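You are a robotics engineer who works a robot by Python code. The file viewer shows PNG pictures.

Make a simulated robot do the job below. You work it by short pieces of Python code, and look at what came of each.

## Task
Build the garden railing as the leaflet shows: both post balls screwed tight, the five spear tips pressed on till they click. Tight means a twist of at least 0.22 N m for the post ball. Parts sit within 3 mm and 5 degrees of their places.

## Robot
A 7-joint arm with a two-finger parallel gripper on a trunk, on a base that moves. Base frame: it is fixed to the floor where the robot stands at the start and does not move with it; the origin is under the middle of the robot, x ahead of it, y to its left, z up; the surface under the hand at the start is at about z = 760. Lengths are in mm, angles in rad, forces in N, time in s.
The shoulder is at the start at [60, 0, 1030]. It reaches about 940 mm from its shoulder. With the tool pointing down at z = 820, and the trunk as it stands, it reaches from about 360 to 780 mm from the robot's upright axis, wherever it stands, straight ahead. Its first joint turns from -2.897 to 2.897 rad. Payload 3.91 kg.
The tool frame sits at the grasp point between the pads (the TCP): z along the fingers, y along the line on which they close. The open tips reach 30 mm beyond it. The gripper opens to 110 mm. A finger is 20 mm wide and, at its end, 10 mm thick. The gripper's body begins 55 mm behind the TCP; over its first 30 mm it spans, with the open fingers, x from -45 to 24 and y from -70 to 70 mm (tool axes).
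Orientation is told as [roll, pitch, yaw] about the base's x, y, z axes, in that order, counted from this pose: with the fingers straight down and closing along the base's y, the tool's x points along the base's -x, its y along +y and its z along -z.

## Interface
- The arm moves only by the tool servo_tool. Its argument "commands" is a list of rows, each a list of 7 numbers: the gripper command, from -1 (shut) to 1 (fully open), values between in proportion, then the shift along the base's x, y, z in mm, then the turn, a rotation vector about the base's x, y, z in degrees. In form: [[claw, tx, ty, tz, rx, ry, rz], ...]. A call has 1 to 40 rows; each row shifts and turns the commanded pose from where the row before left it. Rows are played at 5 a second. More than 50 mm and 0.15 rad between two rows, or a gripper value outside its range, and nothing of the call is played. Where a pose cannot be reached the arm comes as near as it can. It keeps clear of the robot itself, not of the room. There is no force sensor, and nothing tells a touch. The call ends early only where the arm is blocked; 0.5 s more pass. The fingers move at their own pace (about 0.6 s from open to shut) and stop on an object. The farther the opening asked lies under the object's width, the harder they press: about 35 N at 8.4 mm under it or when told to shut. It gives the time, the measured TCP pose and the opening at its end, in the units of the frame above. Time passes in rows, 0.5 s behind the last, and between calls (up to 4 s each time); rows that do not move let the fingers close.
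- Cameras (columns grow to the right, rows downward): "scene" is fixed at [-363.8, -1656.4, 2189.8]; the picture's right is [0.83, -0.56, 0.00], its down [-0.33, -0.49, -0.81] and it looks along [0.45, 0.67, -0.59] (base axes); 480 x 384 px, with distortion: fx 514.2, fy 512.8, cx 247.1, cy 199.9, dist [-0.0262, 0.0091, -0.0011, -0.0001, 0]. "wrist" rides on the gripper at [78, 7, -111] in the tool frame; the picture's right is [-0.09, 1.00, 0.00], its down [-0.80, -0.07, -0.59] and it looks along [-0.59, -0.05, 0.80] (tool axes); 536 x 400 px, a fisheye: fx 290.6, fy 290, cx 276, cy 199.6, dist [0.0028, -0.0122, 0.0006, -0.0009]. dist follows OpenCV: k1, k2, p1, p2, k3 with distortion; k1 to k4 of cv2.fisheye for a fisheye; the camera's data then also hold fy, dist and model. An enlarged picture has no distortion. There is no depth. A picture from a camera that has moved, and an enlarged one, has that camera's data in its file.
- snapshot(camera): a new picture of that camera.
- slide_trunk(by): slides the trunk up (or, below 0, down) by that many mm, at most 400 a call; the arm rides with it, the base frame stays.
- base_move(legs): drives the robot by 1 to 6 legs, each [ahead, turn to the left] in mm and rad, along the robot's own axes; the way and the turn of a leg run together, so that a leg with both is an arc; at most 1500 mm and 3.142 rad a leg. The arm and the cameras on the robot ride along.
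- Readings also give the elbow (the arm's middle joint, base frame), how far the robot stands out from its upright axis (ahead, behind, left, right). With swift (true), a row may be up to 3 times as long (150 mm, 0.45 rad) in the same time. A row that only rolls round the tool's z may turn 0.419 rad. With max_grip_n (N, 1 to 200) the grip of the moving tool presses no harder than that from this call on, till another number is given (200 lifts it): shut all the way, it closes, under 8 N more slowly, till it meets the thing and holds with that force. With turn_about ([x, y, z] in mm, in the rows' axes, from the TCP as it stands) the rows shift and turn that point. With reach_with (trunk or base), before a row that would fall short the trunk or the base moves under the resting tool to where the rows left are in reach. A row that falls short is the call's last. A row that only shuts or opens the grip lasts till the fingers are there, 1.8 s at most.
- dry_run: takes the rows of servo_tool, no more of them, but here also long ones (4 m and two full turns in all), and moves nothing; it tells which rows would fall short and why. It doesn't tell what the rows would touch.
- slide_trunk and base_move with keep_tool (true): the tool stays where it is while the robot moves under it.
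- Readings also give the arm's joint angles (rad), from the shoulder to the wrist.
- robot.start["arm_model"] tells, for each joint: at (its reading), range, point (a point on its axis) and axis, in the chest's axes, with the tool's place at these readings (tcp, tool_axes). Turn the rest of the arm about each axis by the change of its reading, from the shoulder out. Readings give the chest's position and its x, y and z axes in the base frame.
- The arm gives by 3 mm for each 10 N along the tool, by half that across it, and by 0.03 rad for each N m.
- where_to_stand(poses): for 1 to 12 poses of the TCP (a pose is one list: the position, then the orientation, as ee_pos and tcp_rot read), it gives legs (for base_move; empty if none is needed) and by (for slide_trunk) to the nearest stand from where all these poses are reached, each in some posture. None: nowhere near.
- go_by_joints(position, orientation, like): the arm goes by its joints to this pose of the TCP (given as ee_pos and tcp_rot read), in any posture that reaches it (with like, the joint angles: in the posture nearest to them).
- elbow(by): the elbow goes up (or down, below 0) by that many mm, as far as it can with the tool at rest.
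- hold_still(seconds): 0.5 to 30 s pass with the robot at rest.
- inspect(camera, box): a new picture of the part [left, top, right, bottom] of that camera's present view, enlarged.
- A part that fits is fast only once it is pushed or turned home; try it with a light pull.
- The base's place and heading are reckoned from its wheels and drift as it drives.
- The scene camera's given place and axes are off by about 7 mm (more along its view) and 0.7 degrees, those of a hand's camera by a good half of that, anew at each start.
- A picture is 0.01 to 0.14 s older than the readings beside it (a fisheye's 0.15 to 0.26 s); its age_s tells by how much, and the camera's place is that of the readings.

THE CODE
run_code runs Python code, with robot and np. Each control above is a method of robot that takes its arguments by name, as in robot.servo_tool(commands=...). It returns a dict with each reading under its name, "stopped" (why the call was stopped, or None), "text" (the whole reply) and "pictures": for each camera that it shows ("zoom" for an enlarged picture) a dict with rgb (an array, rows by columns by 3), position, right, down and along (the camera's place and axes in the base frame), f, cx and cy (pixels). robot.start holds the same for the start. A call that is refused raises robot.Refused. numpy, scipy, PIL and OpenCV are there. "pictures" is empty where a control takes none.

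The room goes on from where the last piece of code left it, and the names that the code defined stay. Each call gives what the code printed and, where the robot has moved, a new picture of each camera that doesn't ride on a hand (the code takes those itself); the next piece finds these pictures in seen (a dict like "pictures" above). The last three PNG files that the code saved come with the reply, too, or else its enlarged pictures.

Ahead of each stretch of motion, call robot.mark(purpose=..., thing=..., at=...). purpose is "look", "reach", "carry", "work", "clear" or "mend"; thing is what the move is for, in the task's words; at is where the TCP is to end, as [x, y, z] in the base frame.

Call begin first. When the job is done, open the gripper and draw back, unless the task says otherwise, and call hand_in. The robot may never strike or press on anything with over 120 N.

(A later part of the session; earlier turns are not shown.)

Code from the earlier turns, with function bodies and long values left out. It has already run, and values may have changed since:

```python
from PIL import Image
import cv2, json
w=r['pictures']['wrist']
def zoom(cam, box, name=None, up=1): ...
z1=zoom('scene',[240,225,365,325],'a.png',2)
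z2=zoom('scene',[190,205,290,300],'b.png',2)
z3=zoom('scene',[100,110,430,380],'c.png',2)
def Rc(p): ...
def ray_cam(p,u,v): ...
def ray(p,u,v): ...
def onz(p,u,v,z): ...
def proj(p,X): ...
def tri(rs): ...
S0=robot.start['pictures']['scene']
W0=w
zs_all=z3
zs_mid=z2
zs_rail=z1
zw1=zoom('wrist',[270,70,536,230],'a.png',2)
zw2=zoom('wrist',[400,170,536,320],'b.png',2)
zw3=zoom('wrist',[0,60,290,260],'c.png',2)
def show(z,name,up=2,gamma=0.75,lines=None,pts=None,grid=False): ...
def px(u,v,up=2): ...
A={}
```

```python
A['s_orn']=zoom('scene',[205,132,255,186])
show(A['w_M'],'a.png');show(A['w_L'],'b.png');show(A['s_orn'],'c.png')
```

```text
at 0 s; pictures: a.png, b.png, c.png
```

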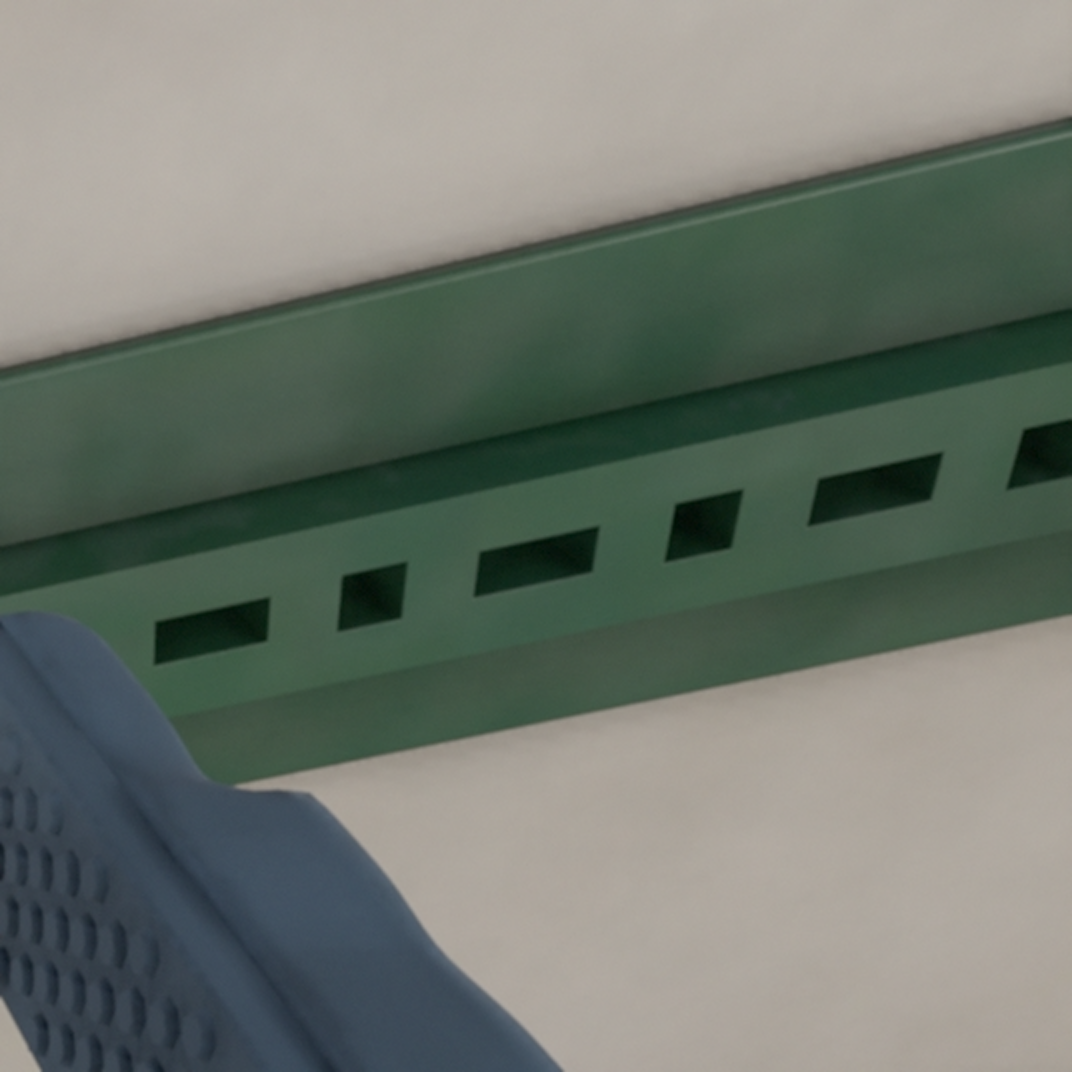

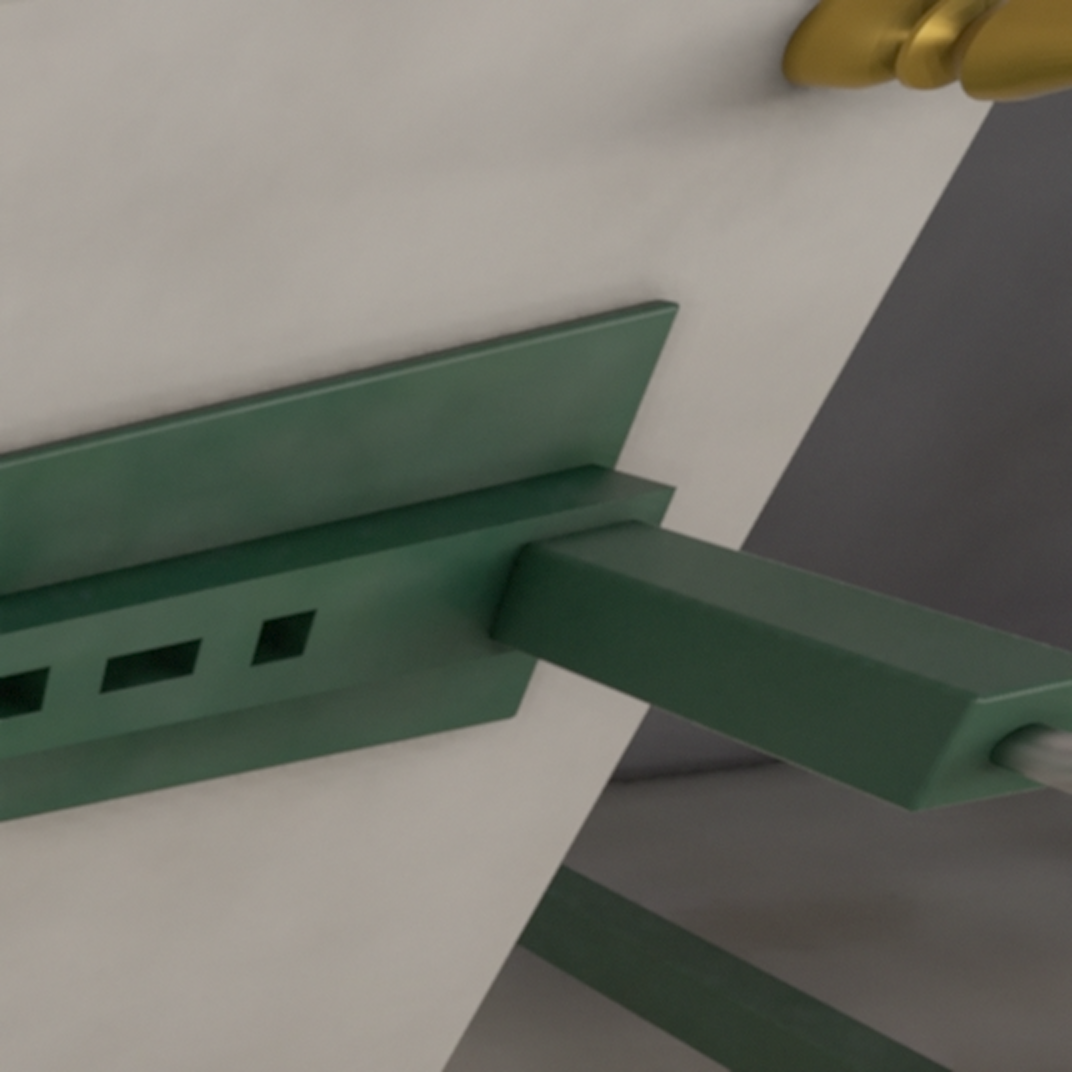

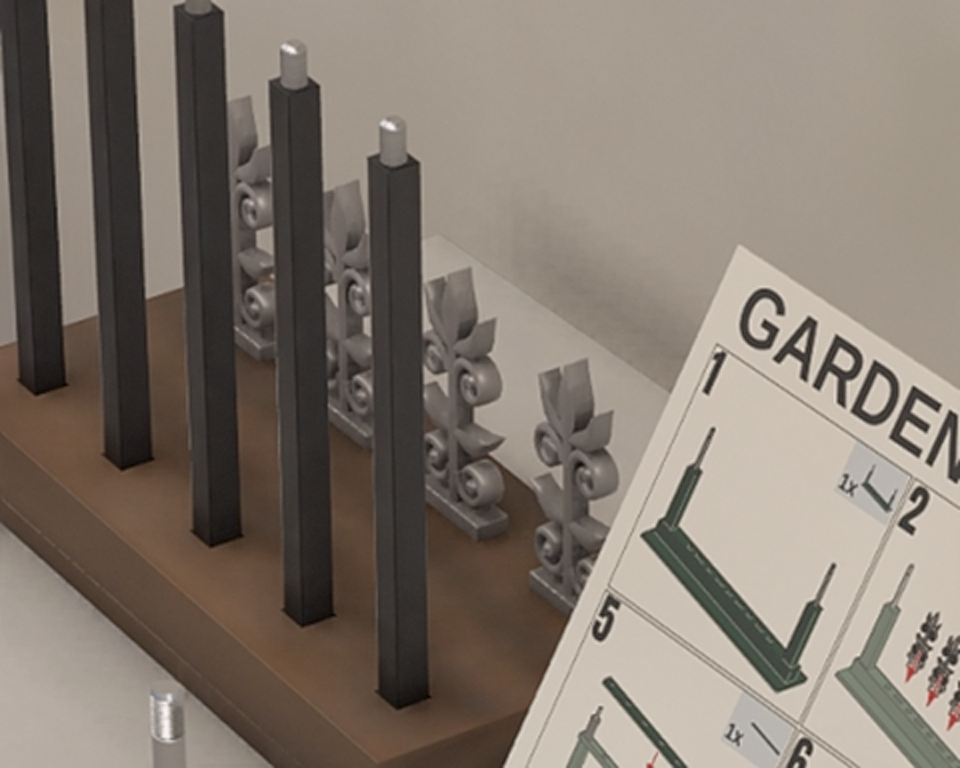

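```python
src=r'''
import numpy as np, cv2
from scipy.spatial.transform import Rotation as Rot
from scipy.optimize import least_squares
from scipy.ndimage import map_coordinates, gaussian_filter
P={}; PRI={}
def par(n,v,s,keep=False):
    if keep and n in P: return
    P[n]=float(v); PRI[n]=(float(v),float(s))
def par6(n,st,sr):
    for i in range(3): par(f'{n}{i}',0,st,True); par(f'{n}{i+3}',0,sr,True)
    return [f'{n}{i}' for i in range(6)]
def get6(Q,n): return np.array([Q[f'{n}{i}'] for i in range(6)])
def rv(v): return cv2.Rodrigues(np.array(v,float))[0]
def Rz(a): c,s=np.cos(a),np.sin(a); return np.array([[c,-s,0],[s,c,0],[0,0,1.]])
def ortho(R):
    U,_,V=np.linalg.svd(R); return U@V
R0=np.diag([-1.,1,-1])
def toolR(rpy): return Rot.from_euler('xyz',rpy).as_matrix()@R0
def standT(Q,s):
    if s==0: return np.eye(3),np.zeros(3)
    return Rz(Q[f'st{s}_a']),np.array([Q[f'st{s}_x'],Q[f'st{s}_y'],0])
def toolpose(Q,pose):
    n=get6(Q,f"n{pose['id']}_"); Rs,ts=standT(Q,pose['stand'])
    return Rs@rv(n[3:])@pose['R'], Rs@(pose['p']+n[:3])+ts
def campose(Q,z):
    if z['cam']=='scene':
        e=get6(Q,'sc'); R=z['R0']; return R@rv(e[3:]), z['p0']+R@e[:3]
    e=get6(Q,'wc'); Rt,pt=toolpose(Q,z['pose'])
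    return Rt@z['Rtc']@rv(e[3:]), pt+Rt@(z['ptc']+e[:3])
def cor(z,Q=None):
    R,p=campose(P if Q is None else Q,z); y=dict(z); y.update(position=p,right=R[:,0],down=R[:,1],along=R[:,2]); return y
def pj(z,R,p,X):
    c=(X-p)@R; return np.stack([c[...,0]/c[...,2]*z['f']+z['cx'],c[...,1]/c[...,2]*z['f']+z['cy']],-1)
def resid(Q,o):
    z=o['z']; R,p=campose(Q,z); G=o['g'](Q,p)
    if o['k']=='pt': return ((pj(z,R,p,np.asarray(G,float))-o['uv'])/o['s']).ravel()
    c=(G-p)@R; l=np.cross(c[:,0],c[:,1]); l=l/np.linalg.norm(l[:,:2],axis=1)[:,None]; l=l[o['i']]
    return (l[:,0]*(o['uv'][:,0]-z['cx'])+l[:,1]*(o['uv'][:,1]-z['cy'])+l[:,2]*z['f'])/o['s']
class Rec(dict):
    def __init__(s,d): super().__init__(d); s.used=set()
    def __getitem__(s,k): s.used.add(k); return super().__getitem__(k)
def solve(obs,free=None,it=8,verbose=True,extra=()):
    deps=[]
    for o in obs:
        Q=Rec(P); resid(Q,o); deps.append(Q.used)
    for f in extra:
        Q=Rec(P); f(Q); deps.append(Q.used)
    names=sorted(set().union(*deps))
    if free is not None: names=[n for n in names if any(n.startswith(f) for f in free)]
    ix={n:i for i,n in enumerate(names)}; m=np.array([PRI[n][0] for n in names]); s=np.array([PRI[n][1] for n in names])
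    funs=[(lambda Q,o=o:resid(Q,o)) for o in obs]+list(extra); wts=[o.get('w',1) for o in obs]+[None]*len(extra)
    for t in range(it):
        x=np.array([P[n] for n in names]); H=np.diag(1/s**2); g=(x-m)/s**2
        for f,d,w0 in zip(funs,deps,wts):
            r=np.atleast_1d(f(P)); ns=[n for n in d if n in ix]
            if not ns or len(r)==0: continue
            J=np.zeros((len(r),len(ns)))
            for j,n in enumerate(ns):
                v=P[n]; P[n]=v+1e-5; J[:,j]=(np.atleast_1d(f(P))-r)/1e-5; P[n]=v
            if w0 is None: w=np.ones(len(r))
            else:
                c=max(2.0,2*np.median(np.abs(r))); w=w0/(1+(r/c)**2)
            ii=[ix[n] for n in ns]; H[np.ix_(ii,ii)]+=J.T@(J*w[:,None]); g[ii]+=J.T@(r*w)
        dx=-np.linalg.solve(H,g)
        for n,d in zip(names,dx): P[n]+=d
        sd=np.sqrt(np.diag(np.linalg.inv(H)))
        if np.max(np.abs(dx)/sd)<0.02: break
    if verbose: print('res px:',' '.join(f"{o.get('n','')}:{np.median(np.abs(resid(P,o)))*np.mean(o['s']):.2f}({len(o['uv'])})" for o in obs if len(o['uv'])))
    return dict(zip(names,sd))
def pp(sd,*pre):
    print('  '.join((f'{n}={P[n]:.4f}±{sd[n]:.4f}' if PRI[n][1]<0.4 and abs(P[n])<0.7 else f'{n}={P[n]:.2f}±{sd[n]:.2f}') for n in sd if any(n.startswith(p) for p in pre)))
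def hidden(X,p,boxes):
    h=np.zeros(len(X),bool)
    for R,c,hs in boxes:
        a=(X-c)@R; b=(p-c)@R; d=b-a; d[np.abs(d)<1e-9]=1e-9; hs=np.array(hs)-0.3
        t1=(-hs-a)/d; t2=(hs-a)/d; lo=np.minimum(t1,t2).max(1); hi=np.maximum(t1,t2).min(1)
        h|=(hi>np.maximum(lo,0))&(lo<1)
    return h
def edges(z,g,w=4,step=4,thr=2.5,boxes=(),mask=None,n='',s=0.4,wt=None,sign=0,margin=2):
    R,p=campose(P,z); G=g(P,p); im=z.get('_sm')
    if im is None: im=z['_sm']=gaussian_filter(z['rgb'].astype(np.float32),(0.7,0.7,0))
    Hh,Ww=im.shape[:2]; I=[];UV=[]
    for i,(a,b) in enumerate(G):
        if min((a-p)@R[:,2],(b-p)@R[:,2])<5: continue
        qa,qb=pj(z,R,p,np.array([a,b])); L=np.linalg.norm(qb-qa)
        if L<1e-3 or L>2e4: continue
        k=max(1,int((L-2*margin)/step)); mm=min(margin/L,.5); t=mm+(1-2*mm)*(np.arange(k)+.5)/k
        X=a+t[:,None]*(b-a); q=pj(z,R,p,X); tv=(qb-qa)/L; nv=np.array([-tv[1],tv[0]])
        ok=(q[:,0]>w+3)&(q[:,0]<Ww-w-4)&(q[:,1]>w+3)&(q[:,1]<Hh-w-4)
        if len(boxes): ok&=~hidden(X,p,boxes)
        q=q[ok]
        if mask is not None and len(q): q=q[~mask[q[:,1].round().astype(int),q[:,0].round().astype(int)]]
        if not len(q): continue
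        ss=np.arange(-w-1,w+1.01,.5); ta=np.array([-1.5,0,1.5]) if L>8 else np.array([0.])
        S=q[:,None,None,:]+ss[None,:,None,None]*nv+ta[None,None,:,None]*tv
        pr=np.stack([map_coordinates(im[...,c],[S[...,1],S[...,0]],order=1,mode='nearest').mean(2) for c in range(3)],-1)
        d=pr[:,2:]-pr[:,:-2]; gm=np.linalg.norm(d,axis=2)/np.sqrt(3); s2=ss[1:-1]
        if sign: gm=gm*(np.sign(d.sum(2))==sign)
        j=np.argmax(gm*np.exp(-.5*(s2/(w*1.2))**2),1)
        for r_,jj in enumerate(j):
            if jj==0 or jj==len(s2)-1 or gm[r_,jj]<thr: continue
            y0,y1,y2=gm[r_,jj-1:jj+2]; den=y0-2*y1+y2
            off=np.clip(.5*(y0-y2)/den,-1,1) if den<0 else 0
            I.append(i); UV.append(q[r_]+nv*(s2[jj]+.5*off))
    return dict(z=z,g=g,k='ed',i=np.array(I,int),uv=np.array(UV).reshape(-1,2),s=s,n=n,w=(min(1,60/max(len(I),1)) if wt is None else wt))
def loop(pts): return [(pts[i],pts[(i+1)%len(pts)]) for i in range(len(pts))]
def rect(n,a,hn,ha,h): return loop([(n-hn,a-ha,h),(n-hn,a+ha,h),(n+hn,a+ha,h),(n+hn,a-ha,h)])
def verts(n,a,hn,ha,h0,h1): return [((n+i*hn,a+j*ha,h0),(n+i*hn,a+j*ha,h1)) for i in(-1,1) for j in(-1,1)]
def circ(c,r,k=24,R=None):
    t=np.arange(k)*2*np.pi/k; e=np.stack([np.cos(t),np.sin(t),0*t],1); tt=np.stack([-np.sin(t),np.cos(t),0*t],1)
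    S=np.stack([r*e-tt*r*np.pi/k,r*e+tt*r*np.pi/k],1)
    return (S if R is None else S@R.T)+np.array(c)
def cylsil(a,b,r,p,r2=None):
    a=np.array(a,float);b=np.array(b,float); u=(b-a)/np.linalg.norm(b-a); v=p-a; v=v-u*(v@u); d=np.linalg.norm(v); v/=d; s=np.cross(u,v); c=r/d; k=np.sqrt(1-c*c)
    r2=r if r2 is None else r2
    return np.array([[a+r*(c*v+k*s),b+r2*(c*v+k*s)],[b+r2*(c*v-k*s),a+r*(c*v-k*s)]])
def sphsil(c,r,p,k=32):
    v=p-c; d=np.linalg.norm(v); v=v/d; a=np.cross(v,[0.3,0.2,1]); a/=np.linalg.norm(a); b=np.cross(v,a)
    return circ(c+v*r*r/d,r*np.sqrt(1-r*r/d/d),k,np.stack([a,b,v],1))
'''
open('fw.py','w').write(src); exec(src)
par6('sc',6,0.009); par6('wc',3,0.006)
POSES=[]
def newpose(r,stand=0):
    p=np.array(r['ee_pos'],float); R=toolR(r['tcp_rot'])
    if POSES and POSES[-1]['stand']==stand and np.allclose(POSES[-1]['p'],p,atol=1e-6) and np.allclose(POSES[-1]['R'],R,atol=1e-6): return POSES[-1]
    po=dict(id=len(POSES),p=p,R=R,stand=stand,r={k:v for k,v in r.items() if k not in('pictures','text')}); par6(f"n{po['id']}_",0.5,0.002); POSES.append(po); return po
def reg(z,cam,pose=None):
    z['cam']=cam; z['R0']=ortho(Rc(z).T); z['p0']=np.array(z['position'],float)
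    if cam=='wrist':
        z['pose']=pose; z['Rtc']=pose['R'].T@z['R0']; z['ptc']=pose['R'].T@(z['p0']-pose['p'])
    return z
po0=newpose(robot.start)
for k,z in A.items(): reg(z,'scene' if k[0]=='s' else 'wrist',po0)
for z in (zs_all,zs_mid,zs_rail,S0): reg(z,'scene')
for z in (zw1,zw2,zw3,W0): reg(z,'wrist',po0)
print(A['w_R']['ptc']); print(np.round(A['w_R']['Rtc'],4).tolist())
for n,v,s in [('b_x',471,50),('b_y',131,50),('tz',760,3),('b_a',0.178,.2),('dPL',239,20),('dPW',57,10),('dPT',4,3),('dBL',222,20),('dBW',22,10),('dBH',30,10),('dPS',195,20),('dPH',13,5),('dPZ',160,30),('dRR',5,2),('dRZ',240,30),('dHP',62,10),('dHS',7,3),('dSL',13,3),('dSW',5,3)]: par(n,v,s)
def B(Q,X): return np.asarray(X,float)@Rz(Q['b_a']).T+np.array([Q['b_x'],Q['b_y'],Q['tz']])
def ptobs(z,items,n='',s=1.0,up=2,T=None):
    code=compile('['+','.join('('+e+')' for e,_ in items)+']','x','eval'); T=T or B
    return dict(z=z,k='pt',g=lambda Q,p:T(Q,eval(code,{},Q)),uv=np.array([px(*uv,up=up) for _,uv in items]),s=s,n=n)
O=[ptobs(A['s_L'],[('-dPW,dPL,dPT',(194,586)),('dPW,dPL,dPT',(430,476)),('-dBW,dBL,dBH',(279,498)),('-dBW,dBL,dPT',(283,551)),('-dPH,dPS+dPH,dPZ',(274,262)),('-dPH,dPS-dPH,dPZ',(312,286)),('dPH,dPS-dPH,dPZ',(367,262)),('-dPH,dPS-dPH,dBH',(338,524)),('0,dPS,dRZ',(298,73)),('-dHS,2*dHP+dHS,dBH',(427,572)),('dHS,2*dHP-dHS,dBH',(471,573))],'sL'),
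ptobs(A['s_R'],[('-dPW,-dPL,dPT',(526,714)),('dPW,-dPL,dPT',(766,578)),('-dPW,-dPL,0',(527,724)),('-dBW,-dBL,dBH',(591,598)),('-dBW,-dBL,dPT',(594,652)),('dBW,-dBL,dPT',(674,608)),('-dPH,-dPS+dPH,dPZ',(531,297)),('-dPH,-dPS-dPH,dPZ',(581,325)),('dPH,-dPS-dPH,dPZ',(635,297)),('0,-dPS,dRZ',(574,100)),('-dHS,-2*dHP+dHS,dBH',(448,467)),('dHS,-2*dHP-dHS,dBH',(497,469))],'sR'),
ptobs(A['w_R'],[('-dPW,-dPL,dPT',(95,103)),('dPW,-dPL,dPT',(212,593)),('-dBW,-dBL,dBH',(178,331)),('-dBW,-dBL,dPT',(173,277)),('-dPH,-dPS-dPH,dPZ',(272,688)),('-dPH,-dPS+dPH,dPZ',(436,653)),('dPH,-dPS+dPH,dPZ',(458,782)),('dPH,-dPS-dPH,dPZ',(298,812)),('-dHS,-2*dHP-dHS,dBH',(615,297)),('dHS,-2*dHP+dHS,dBH',(692,344)),('-dSW,-1.5*dHP-dSL,dBH',(768,271)),('dSW,-1.5*dHP-dSL,dBH',(771,320))],'wR'),
ptobs(A['w_M'],[('-dSW,-.5*dHP-dSL,dBH',(155,622)),('dSW,-.5*dHP+dSL,dBH',(267,641)),('-dSW,1.5*dHP+dSL,dBH',(943,452)),('dSW,1.5*dHP-dSL,dBH',(808,526))],'wM'),
ptobs(A['w_L'],[('-dPW,dPL,dPT',(679,306)),('dPW,dPL,dPT',(515,715)),('-dBW,dBL,dBH',(676,487)),('-dPH,dPS-dPH,dPZ',(975,700)),('dPH,dPS-dPH,dPZ',(914,810)),('-dHS,2*dHP+dHS,dBH',(317,609)),('dHS,2*dHP-dHS,dBH',(251,666))],'wL')]
sd=solve(O,it=20); pp(sd,'b_','tz','d','sc','wc')
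```

```text
[  79.38    7.1  -110.36]
[[-0.0882, -0.8021, -0.5906], [0.9961, -0.0715, -0.0517], [-0.0008, -0.5929, 0.8053]]
res px: sL:0.57(11) sR:0.40(12) wR:0.25(12) wM:0.07(4) wL:0.19(7)
b_a=0.1547±0.0038  b_x=511.92±3.61  b_y=110.65±3.64  dBH=32.48±0.96  dBL=230.98±0.92  dBW=19.57±0.27  dHP=69.82±0.29  dHS=6.76±0.14  dPH=13.16±0.11  dPL=238.48±0.94  dPS=209.40±0.90  dPT=5.80±1.00  dPW=58.78±0.30  dPZ=147.73±1.00  dRZ=232.98±1.27  dSL=12.46±0.18  dSW=5.40±0.19  sc0=1.54±5.19  sc1=0.24±4.52  sc2=-0.17±5.73  sc3=0.0025±0.0021  sc4=0.0176±0.0026  sc5=0.0015±0.0027  tz=760.79±2.35  wc0=0.43±2.90  wc1=0.35±2.91  wc2=0.76±2.19  wc3=-0.0045±0.0025  wc4=0.0044±0.0031  wc5=-0.0024±0.0035
at 0 s; pictures: none, as the robot has not moved
```

```python
def g_holes(Q,p):
    S=[]
    for i in range(5): S+=rect(0,(2-i)*Q['dHP'],Q['dHS'],Q['dHS'],Q['dBH'])
    for i in range(4): S+=rect(0,(1.5-i)*Q['dHP'],Q['dSW'],Q['dSL'],Q['dBH'])
    return B(Q,S)
def g_body(Q,p):
    S=rect(0,0,Q['dPW'],Q['dPL'],Q['dPT'])+rect(0,0,Q['dBW'],Q['dBL'],Q['dBH'])+rect(0,0,Q['dBW'],Q['dBL'],Q['dPT'])+verts(0,0,Q['dBW'],Q['dBL'],Q['dPT'],Q['dBH'])
    for s in(1,-1): S+=rect(0,s*Q['dPS'],Q['dPH'],Q['dPH'],Q['dPZ'])+verts(0,s*Q['dPS'],Q['dPH'],Q['dPH'],Q['dBH'],Q['dPZ'])
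    return B(Q,S)
def g_rods(Q,p): return np.concatenate([cylsil(B(Q,[0,s*Q['dPS'],Q['dPZ']+3]),B(Q,[0,s*Q['dPS'],Q['dRZ']-18]),Q['dRR'],p) for s in(1,-1)])
def basebox(Q=None):
    Q=Q or P; R=Rz(Q['b_a'])
    return [(R,B(Q,[0,0,Q['dPT']/2]),[Q['dPW'],Q['dPL'],Q['dPT']/2]),(R,B(Q,[0,0,Q['dBH']/2]),[Q['dBW'],Q['dBL'],Q['dBH']/2])]+[(R,B(Q,[0,s*Q['dPS'],Q['dPZ']/2]),[Q['dPH'],Q['dPH'],Q['dPZ']/2]) for s in(1,-1)]
def bluemask(z,d=9):
    im=gaussian_filter(z['rgb'].astype(np.float32),(1.5,1.5,0)); m=(im[...,2]>im[...,0]*1.12+1)&(im[...,2]>im[...,1]*0.97)
    return cv2.dilate(cv2.morphologyEx(m.astype(np.uint8),cv2.MORPH_OPEN,np.ones((5,5))),np.ones((d,d),np.uint8))>0
def baseobs(z,n,w=3,extra_boxes=(),holes=True):
    m=bluemask(z); bx=basebox()+list(extra_boxes)
    o=[edges(z,g_body,w=w,boxes=bx,mask=m,n=n+'b',s=0.7,step=6),edges(z,g_rods,w=w,boxes=bx,mask=m,n=n+'r',s=0.6)]
    if holes: o.append(edges(z,g_holes,w=w,boxes=bx,mask=m,n=n+'h',s=0.3,step=3))
    return [x for x in o if len(x['uv'])>3]
for t in range(2):
    OB=sum([baseobs(A[k],k) for k in('s_L','s_R','w_R','w_M','w_L')],[])
    sd=solve(OB+O[:2])
pp(sd,'b_','tz','d','sc','wc')
def L(z,*gs): 
    p=campose(P,z)[1]; return np.concatenate([g(P,p) for g in gs])
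show(cor(A['s_R']),'a.png',lines=L(A['s_R'],g_holes,g_body,g_rods))
A['w_F1']=reg(zoom('wrist',[115,130,205,245]),'wrist',po0)
A['w_F2']=reg(zoom('wrist',[355,120,460,235]),'wrist',po0)
show(A['w_F1'],'b.png',up=1.5);show(A['w_F2'],'c.png',up=1.5)
```

```text
res px: s_Lb:0.30(247) s_Lr:0.19(26) s_Lh:0.07(69) s_Rb:0.24(353) s_Rr:0.10(34) s_Rh:0.06(120) w_Rb:0.25(429) w_Rr:0.11(66) w_Rh:0.07(75) w_Mb:0.26(379) w_Mh:0.11(231) w_Lb:0.31(366) w_Lr:0.77(8) w_Lh:0.07(77) sL:0.54(11) sR:0.71(12)
res px: s_Lb:0.30(247) s_Lr:0.20(26) s_Lh:0.06(71) s_Rb:0.23(352) s_Rr:0.06(34) s_Rh:0.04(122) w_Rb:0.25(432) w_Rr:0.12(66) w_Rh:0.05(78) w_Mb:0.27(380) w_Mh:0.11(237) w_Lb:0.32(369) w_Lr:0.74(8) w_Lh:0.05(77) sL:0.54(11) sR:0.70(12)
b_a=0.1542±0.0033  b_x=512.26±3.45  b_y=111.50±3.42  dBH=31.96±0.88  dBL=231.67±0.78  dBW=19.88±0.08  dHP=69.91±0.23  dHS=6.91±0.03  dPH=13.56±0.06  dPL=239.36±0.79  dPS=209.89±0.71  dPT=5.75±0.89  dPW=59.15±0.20  dPZ=147.19±0.96  dRR=4.92±0.03  dRZ=232.34±1.24  dSL=12.55±0.05  dSW=5.48±0.02  sc0=2.04±5.06  sc1=4.89±3.38  sc2=-0.04±5.72  sc3=0.0048±0.0012  sc4=0.0175±0.0026  sc5=0.0002±0.0019  tz=761.24±2.32  wc0=0.16±2.88  wc1=0.96±2.88  wc2=0.26±2.13  wc3=-0.0040±0.0020  wc4=0.0043±0.0026  wc5=-0.0019±0.0031
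at 0 s; pictures: a.png, b.png, c.png
```

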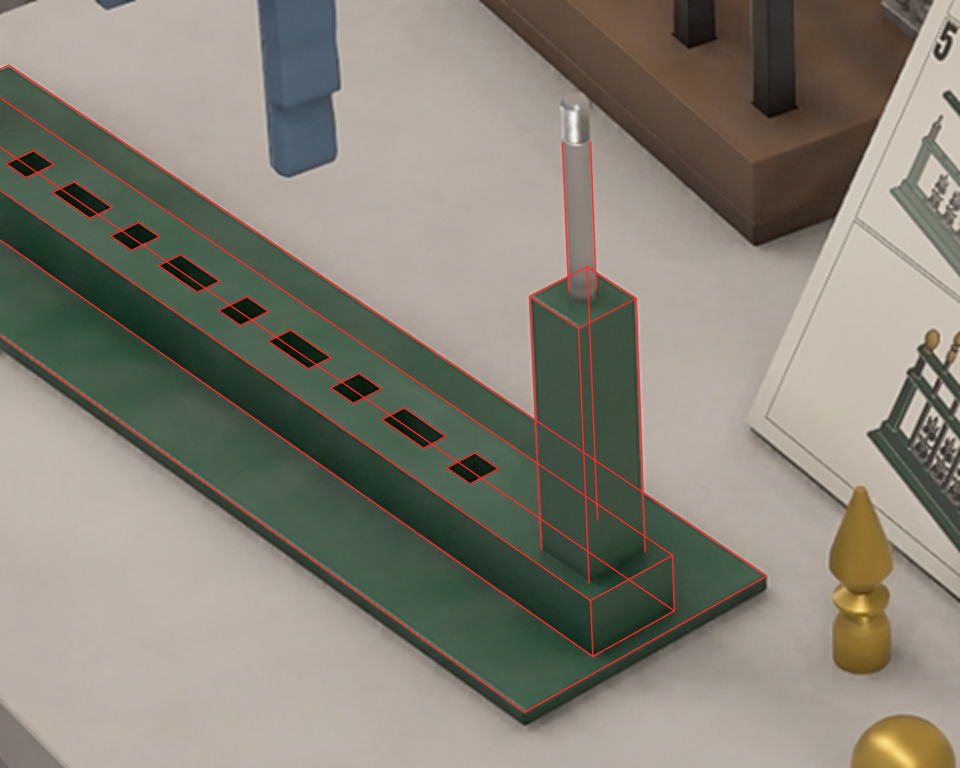

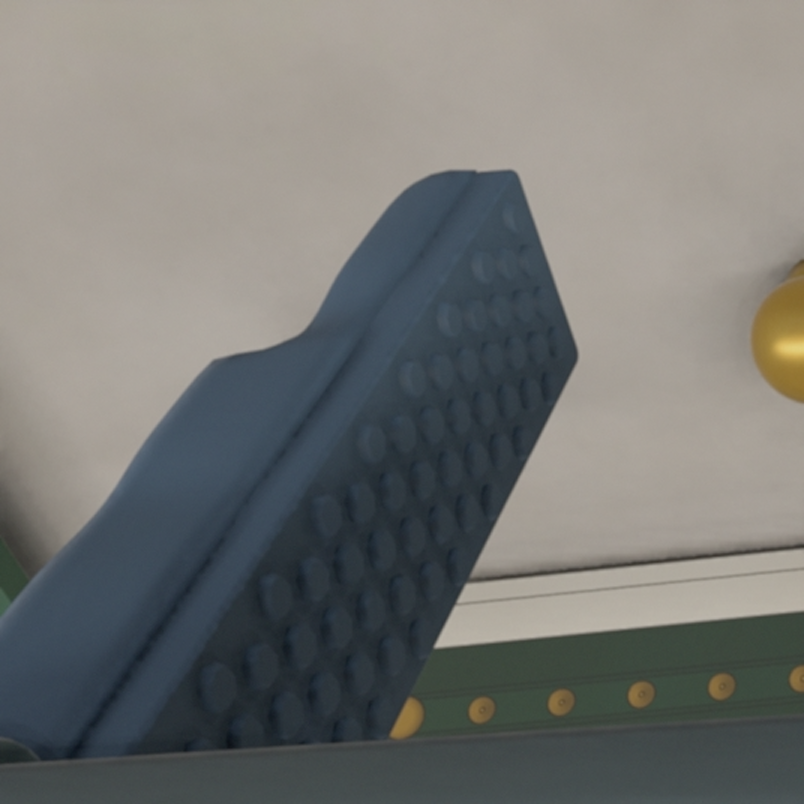

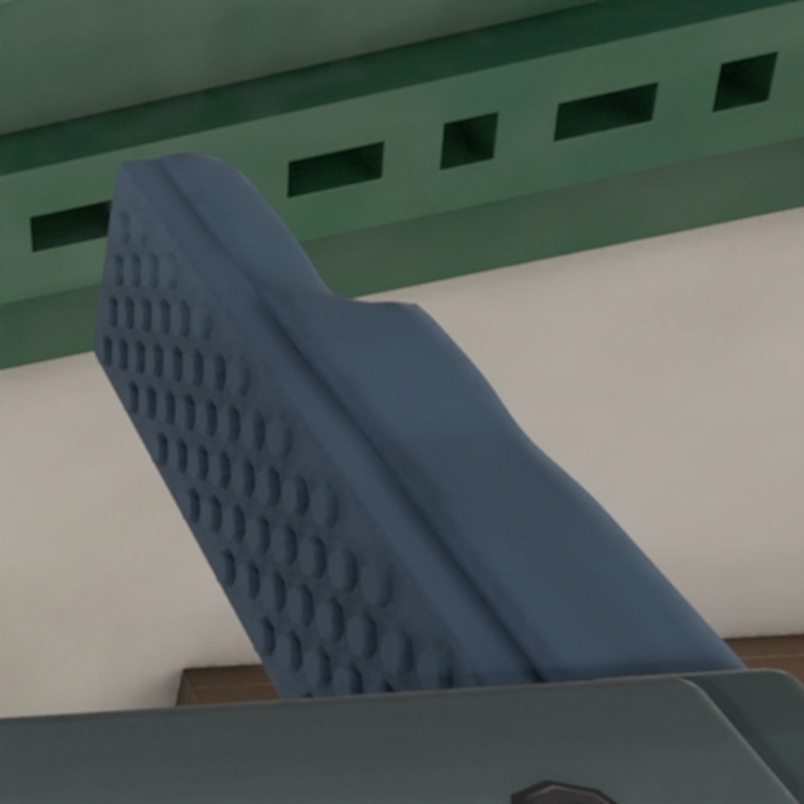

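```python
def toolcam(z,Q=None):
    Q=Q or P; e=get6(Q,'wc'); R=z['Rtc']@rv(e[3:]); y=dict(z); y.update(position=z['ptc']+e[:3],right=R[:,0],down=R[:,1],along=R[:,2]); return y
def onplane(z,u,v,ax,val):
    o,d=ray(z,u,v); return o+d*(val-o[ax])/d[ax]
for k,y,pts in(('w_F1',-55,[(515,171),(578,355),(390,738),(130,755)]),('w_F2',55,[(121,162),(94,348),(281,697),(490,685)])):
    for q in pts: print(k,q,onplane(toolcam(A[k]),*px(*q,up=1.5),1,y))
c=cor(zs_all)
for n,(u,v) in dict(corner_fl=(66,226),corner_fr=(566,727),corner_br=(917,487),tip1=(96,228),tip2=(386,330),tip3=(459,423),tip4=(658,351),ball1=(397,370),ball2=(324,428),sp1=(384,503),sp2=(606,328),leafL=(360,276),leafR=(527,408),leaffoot=(618,365),rackFL=(272,160),rackFR=(362,229)).items():
    print(n,onz(c,*px(u,v),P['tz']))
A['s_rack']=reg(zoom('scene',[180,115,260,195]),'scene')
A['s_rob']=reg(zoom('scene',[0,150,200,384]),'scene')
show(A['s_rob'],'a.png'); show(A['s_rack'],'b.png',gamma=0.6)
A['w_bar']=reg(zoom('wrist',[455,200,536,315]),'wrist',po0); show(A['w_bar'],'c.png',gamma=0.6)
```

```text
w_F1 (515, 171) [ 15.31 -55.    29.24]
w_F1 (578, 355) [ -3.44 -55.    29.3 ]
w_F1 (390, 738) [ -4.07 -55.   -19.88]
w_F1 (130, 755) [ 15.16 -55.   -40.65]
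w_F2 (121, 162) [15.58 55.   28.6 ]
w_F2 (94, 348) [-3.46 55.   29.25]
w_F2 (281, 697) [ -4.05  55.   -20.05]
w_F2 (490, 685) [ 15.7   55.   -41.44]
corner_fl [317.58 382.44 761.24]
corner_fr [ 379.44 -900.05  761.24]
corner_br [1030.07 -871.82  761.24]
tip1 [357.73 347.86 761.24]
tip2 [ 615.03 -167.95  761.24]
tip3 [ 583.   -407.64  761.24]
tip4 [ 933.99 -448.17  761.24]
ball1 [ 575.05 -258.28  761.24]
ball2 [ 415.72 -306.23  761.24]
sp1 [ 404.27 -480.28  761.24]
sp2 [ 904.75 -359.2   761.24]
leafL [658.54 -24.9  761.24]
leafR [ 684.78 -437.71  761.24]
leaffoot [ 860.52 -438.75  761.24]
rackFL [719.45 370.55 761.24]
rackFR [735.35  88.05 761.24]
at 0 s; pictures: a.png, b.png, c.png
```

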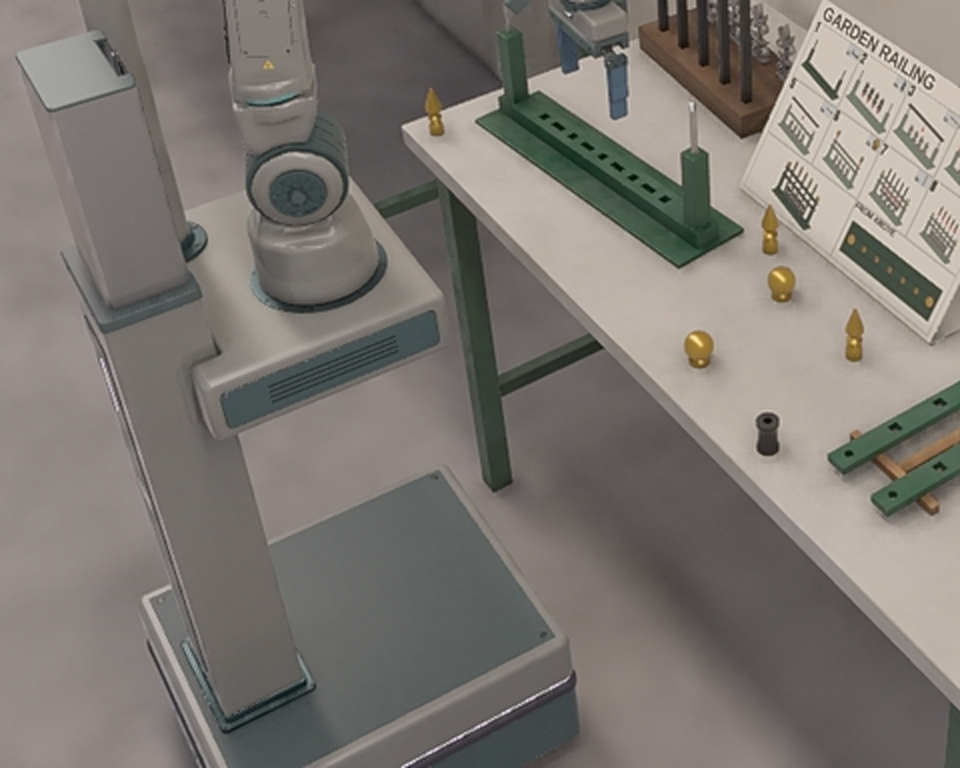

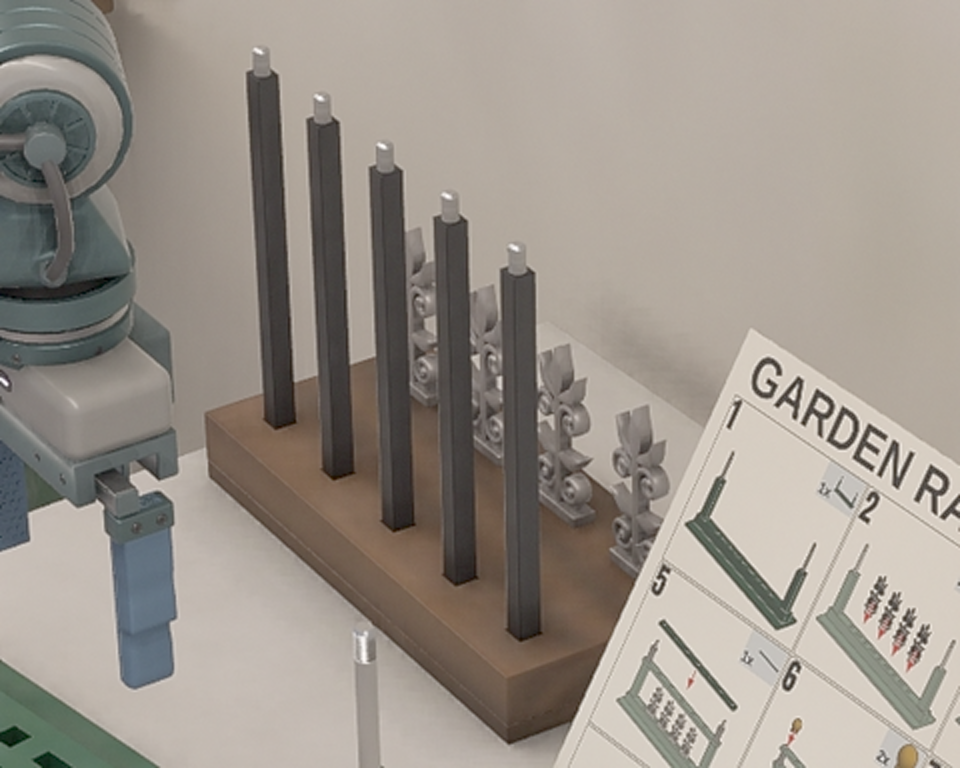

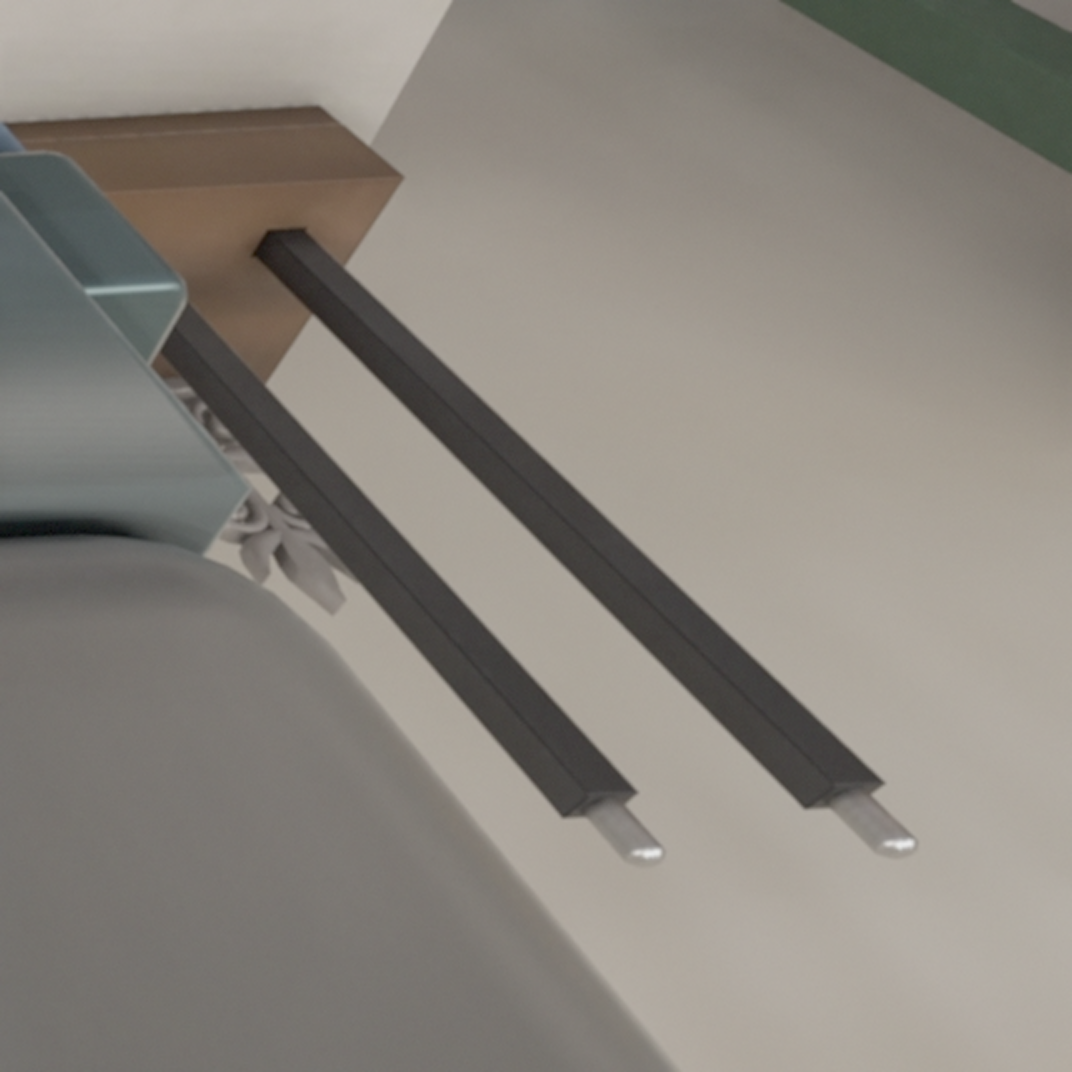

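```python
RTC=A['w_R']['Rtc'].copy(); PTC=np.array([78.,7,-111])
POSES=[]; STAND=0
def reg(z,cam,r=None):
    z['cam']=cam; z['R0']=ortho(Rc(z).T); z['p0']=np.array(z['position'],float)
    if cam=='wrist':
        R=z['R0']@RTC.T; p=z['p0']-R@PTC
        if POSES and POSES[-1]['stand']==STAND and np.allclose(POSES[-1]['p'],p,atol=1e-6) and np.allclose(POSES[-1]['R'],R,atol=1e-6): po=POSES[-1]
        else:
            po=dict(id=len(POSES),p=p,R=R,stand=STAND,r={k:v for k,v in (r or LAST).items() if k not in('pictures','text')}); par6(f"n{po['id']}_",0.5,0.0015); POSES.append(po)
        z['pose']=po; z['Rtc']=RTC; z['ptc']=PTC
    return z
LAST=robot.start
for k,z in A.items():
    if k[0]=='w': reg(z,'wrist')
for z in (zw1,zw2,zw3,W0): reg(z,'wrist')
def TT(Q,z,X):
    R,p=toolpose(Q,z['pose']); return np.asarray(X,float)@R.T+p
par('fW',9.6,0.3); par('fZ',29.5,0.5); par('fY',0,0.3)
def fingobs(z,op,side,pts,up=1.5):
    return dict(z=z,k='pt',n='fing',s=1.5,uv=np.array([px(*q,up=up) for q in pts]),g=lambda Q,p:TT(Q,z,[[Q['fW']-.3,side*(op/2+Q['fY']),Q['fZ']],[-Q['fW']+.3,side*(op/2+Q['fY']),Q['fZ']]]))
def g_fing(z,op):
    def g(Q,p):
        S=[]
        for s in(-1,1):
            y=s*(op/2+Q['fY']); S+=[((-Q['fW'],y,27),(-Q['fW'],y,-18)),((-8,y,Q['fZ']),(8,y,Q['fZ']))]
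        return TT(Q,z,S)
    return g
OF=[fingobs(A['w_F1'],110,-1,[(515,171),(578,355)]),fingobs(A['w_F2'],110,1,[(121,162),(94,348)])]
for n,v,s in [('k_x',765,50),('k_y',230,50),('k_a',0.05,.2),('kF',35,20),('kL',142,20),('kH',36,10),('kP',56,10),('kB',6,1),('kZ',255,30),('kT',270,30),('kO',80,30),('kOP',64,10),('kOZ',130,30),('kOT',6,2)]: par(n,v,s)
def K(Q,X): return np.asarray(X,float)@Rz(Q['k_a']).T+np.array([Q['k_x'],Q['k_y'],Q['tz']])
OK_=[ptobs(A['s_rack'],[('-kF,kL,kH',(205,413)),('-kF,kL,0',(209,476)),('-kF,-kL,kH',(508,677)),('-kF,-kL,0',(510,743))]+[(f'-kB,{2-i}*kP-kB,kH',q) for i,q in enumerate([(274,430),(332,479),(393,531),(455,586),(519,641)])]+[(f'0,{2-i}*kP,kT',q) for i,q in enumerate([(261,49),(322,96),(384,144),(449,193),(516,246)])],'rack',T=K),
 ptobs(A['w_bar'],[('-kF,kL,kH',(404,177)),('-kF,kL,0',(319,107)),('-kB,2*kP+kB,kZ',(885,783)),('kB,2*kP-kB,kZ',(806,808)),('0,2*kP,kT',(899,848)),('-kB,kP+kB,kZ',(637,793)),('kB,kP-kB,kZ',(563,817)),('0,kP,kT',(647,857)),('kO-kOT,1.5*kOP,kOZ',(346,600)),('kO+kOT,1.5*kOP,kOZ',(335,615))],'wbar',T=K),
 ptobs(A['s_orn'],[(f'kO{s}kOT,{1.5-i}*kOP,kOZ',q) for i,qq in enumerate([((229,101),(251,95)),((338,186),(358,179)),((450,275),(471,268)),((565,366),(587,358))]) for s,q in zip('-+',qq)],'orn',T=K)]
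sd=solve(OB+O[:2]+OF+OK_,it=15)
OF2=[edges(A[k],g_fing(A[k],110),w=4,n=k,s=1.0) for k in('w_F1','w_F2')]
sd=solve(OB+O[:2]+OF+OF2+OK_,it=15)
pp(sd,'b_','tz','k','f','sc','wc')
print('bars',K(P,[[0,(2-i)*P['kP'],P['kZ']] for i in range(5)])); print('orn',K(P,[[P['kO'],(1.5-i)*P['kOP'],P['kOZ']] for i in range(4)]))
c=cor(A['s_rob'])
for q,z in(((443,293),870),((210,368),870),((443,466),250),((568,640),250),((500,490),0)): print(q,onz(c,*px(*q),z))
c=cor(zs_all)
for n,q in dict(lt=(432,112),rt=(614,234)).items(): print(n,[onz(c,*px(*q),z) for z in(950,1000,1050)])
c=cor(zs_rail)
for q in[(124,491),(725,157),(228,588),(833,235)]: print([onz(c,*px(*q),z) for z in(780,785)])
```

```text
res px: s_Lb:0.31(247) s_Lr:0.19(26) s_Lh:0.06(71) s_Rb:0.23(352) s_Rr:0.07(34) s_Rh:0.04(122) w_Rb:0.25(432) w_Rr:0.12(66) w_Rh:0.05(78) w_Mb:0.27(380) w_Mh:0.10(237) w_Lb:0.32(369) w_Lr:0.73(8) w_Lh:0.05(77) sL:0.53(11) sR:0.70(12) fing:0.10(2) fing:0.46(2) rack:0.26(14) wbar:0.24(10) orn:0.26(8)
res px: s_Lb:0.31(247) s_Lr:0.19(26) s_Lh:0.06(71) s_Rb:0.23(352) s_Rr:0.07(34) s_Rh:0.04(122) w_Rb:0.25(432) w_Rr:0.11(66) w_Rh:0.05(78) w_Mb:0.27(380) w_Mh:0.10(237) w_Lb:0.33(369) w_Lr:0.70(8) w_Lh:0.05(77) sL:0.53(11) sR:0.70(12) fing:0.68(2) fing:0.83(2) w_F1:0.09(88) w_F2:0.09(80) rack:0.26(14) wbar:0.23(10) orn:0.26(8)
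b_a=0.1540±0.0019  b_x=516.72±1.05  b_y=111.68±0.95  fW=9.66±0.09  fY=0.0748±0.2764  fZ=29.48±0.49  kB=6.04±0.15  kF=28.59±0.57  kH=40.66±0.68  kL=154.45±0.71  kO=80.48±0.50  kOP=74.19±0.36  kOT=4.44±0.26  kOZ=140.36±0.74  kP=61.74±0.31  kT=264.15±0.93  kZ=250.39±0.90  k_a=-0.0121±0.0030  k_x=760.97±1.70  k_y=229.73±1.52  sc0=4.72±3.50  sc1=3.54±2.48  sc2=0.87±5.43  sc3=0.0047±0.0010  sc4=0.0180±0.0016  sc5=0.0003±0.0012  tz=760.88±1.64  wc0=-3.98±0.42  wc1=1.22±0.23  wc2=0.71±0.83  wc3=-0.0056±0.0013  wc4=0.0039±0.0013  wc5=-0.0025±0.0005
bars [[ 762.46  353.21 1011.27]
 [ 761.72  291.47 1011.27]
 [ 760.97  229.73 1011.27]
 [ 760.23  167.99 1011.27]
 [ 759.48  106.25 1011.27]]
orn [[842.79 340.04 901.24]
 [841.89 265.85 901.24]
 [841.   191.67 901.24]
 [840.1  117.48 901.24]]
(443, 293) [ 168.37 -129.17  870.  ]
(210, 368) [-108.52 -101.75  870.  ]
(443, 466) [238.25 200.74 250.  ]
(568, 640) [ 241.16 -211.8   250.  ]
(500, 490) [373.66 330.99   0.  ]
lt [array([881.53,  82.84, 950.  ]), array([ 831.3 ,   12.35, 1000.  ]), array([ 781.07,  -58.14, 1050.  ])]
rt [array([ 898.57, -366.7 ,  950.  ]), array([ 847.65, -419.01, 1000.  ]), array([ 796.72, -471.32, 1050.  ])]
[array([ 471.12, -556.72,  780.  ]), array([ 468.16, -560.64,  785.  ])]
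[array([ 891.57, -538.04,  780.  ]), array([ 887.12, -542.03,  785.  ])]
[array([ 474.69, -637.45,  780.  ]), array([ 471.72, -641.09,  785.  ])]
[array([ 895.57, -618.04,  780.  ]), array([ 891.1 , -621.75,  785.  ])]
at 0 s; pictures: none, as the robot has not moved
```

```python
A['s_grip']=reg(zoom('scene',[140,105,210,190]),'scene')
z=A['s_grip']; po=POSES[0]
def boxlines(x0,x1,y0,y1,z0,z1):
    return rect((x0+x1)/2,(y0+y1)/2,(x1-x0)/2,(y1-y0)/2,z0)+rect((x0+x1)/2,(y0+y1)/2,(x1-x0)/2,(y1-y0)/2,z1)+verts((x0+x1)/2,(y0+y1)/2,(x1-x0)/2,(y1-y0)/2,z0,z1)
Rt,pt=toolpose(P,po)
Ls=np.array(boxlines(-24,24,-60,60,-55,-85)+boxlines(-10,10,-65,-55,30,10),float)@Rt.T+pt
show(cor(z),'a.png',up=2.5,lines=Ls,pts=np.array([[78,7,-111],[0,0,-205],[0,0,-135]])@Rt.T+pt)
tw=toolcam(W0)
for q in[(172,478),(915,433),(137,556),(955,520),(88,735),(1022,705)]: print(q,onplane(tw,*px(*q),0,24))
# leaflet
A['s_leaf']=reg(zoom('scene',[215,140,335,260]),'scene'); show(A['s_leaf'],'b.png',up=2.5)
A['s_arm']=reg(zoom('scene',[40,80,200,230]),'scene'); show(A['s_arm'],'c.png',up=2.5)
print(robot.dry_run(commands=[[1,-70,136,-230,0,0,90]])['text'])
```

```text
(172, 478) [ 24.   -54.97 -56.44]
(915, 433) [ 24.    55.2  -56.63]
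(137, 556) [ 24.   -53.03 -72.25]
(955, 520) [ 24.    53.03 -72.99]
(88, 735) [ 24.   -47.71 -99.38]
(1022, 705) [ 24.    50.13 -98.31]
would fall short: row 1 (row 1: joint 4 at its end (1 is at the shoulder); short by 34.0 mm and 0.192 rad; the last pose is in reach with the trunk moved by -100.0 mm; with reach_with the robot looks for a place from which the rows are in reach)
at 0 s; pictures: scene, a.png, b.png, c.png
```

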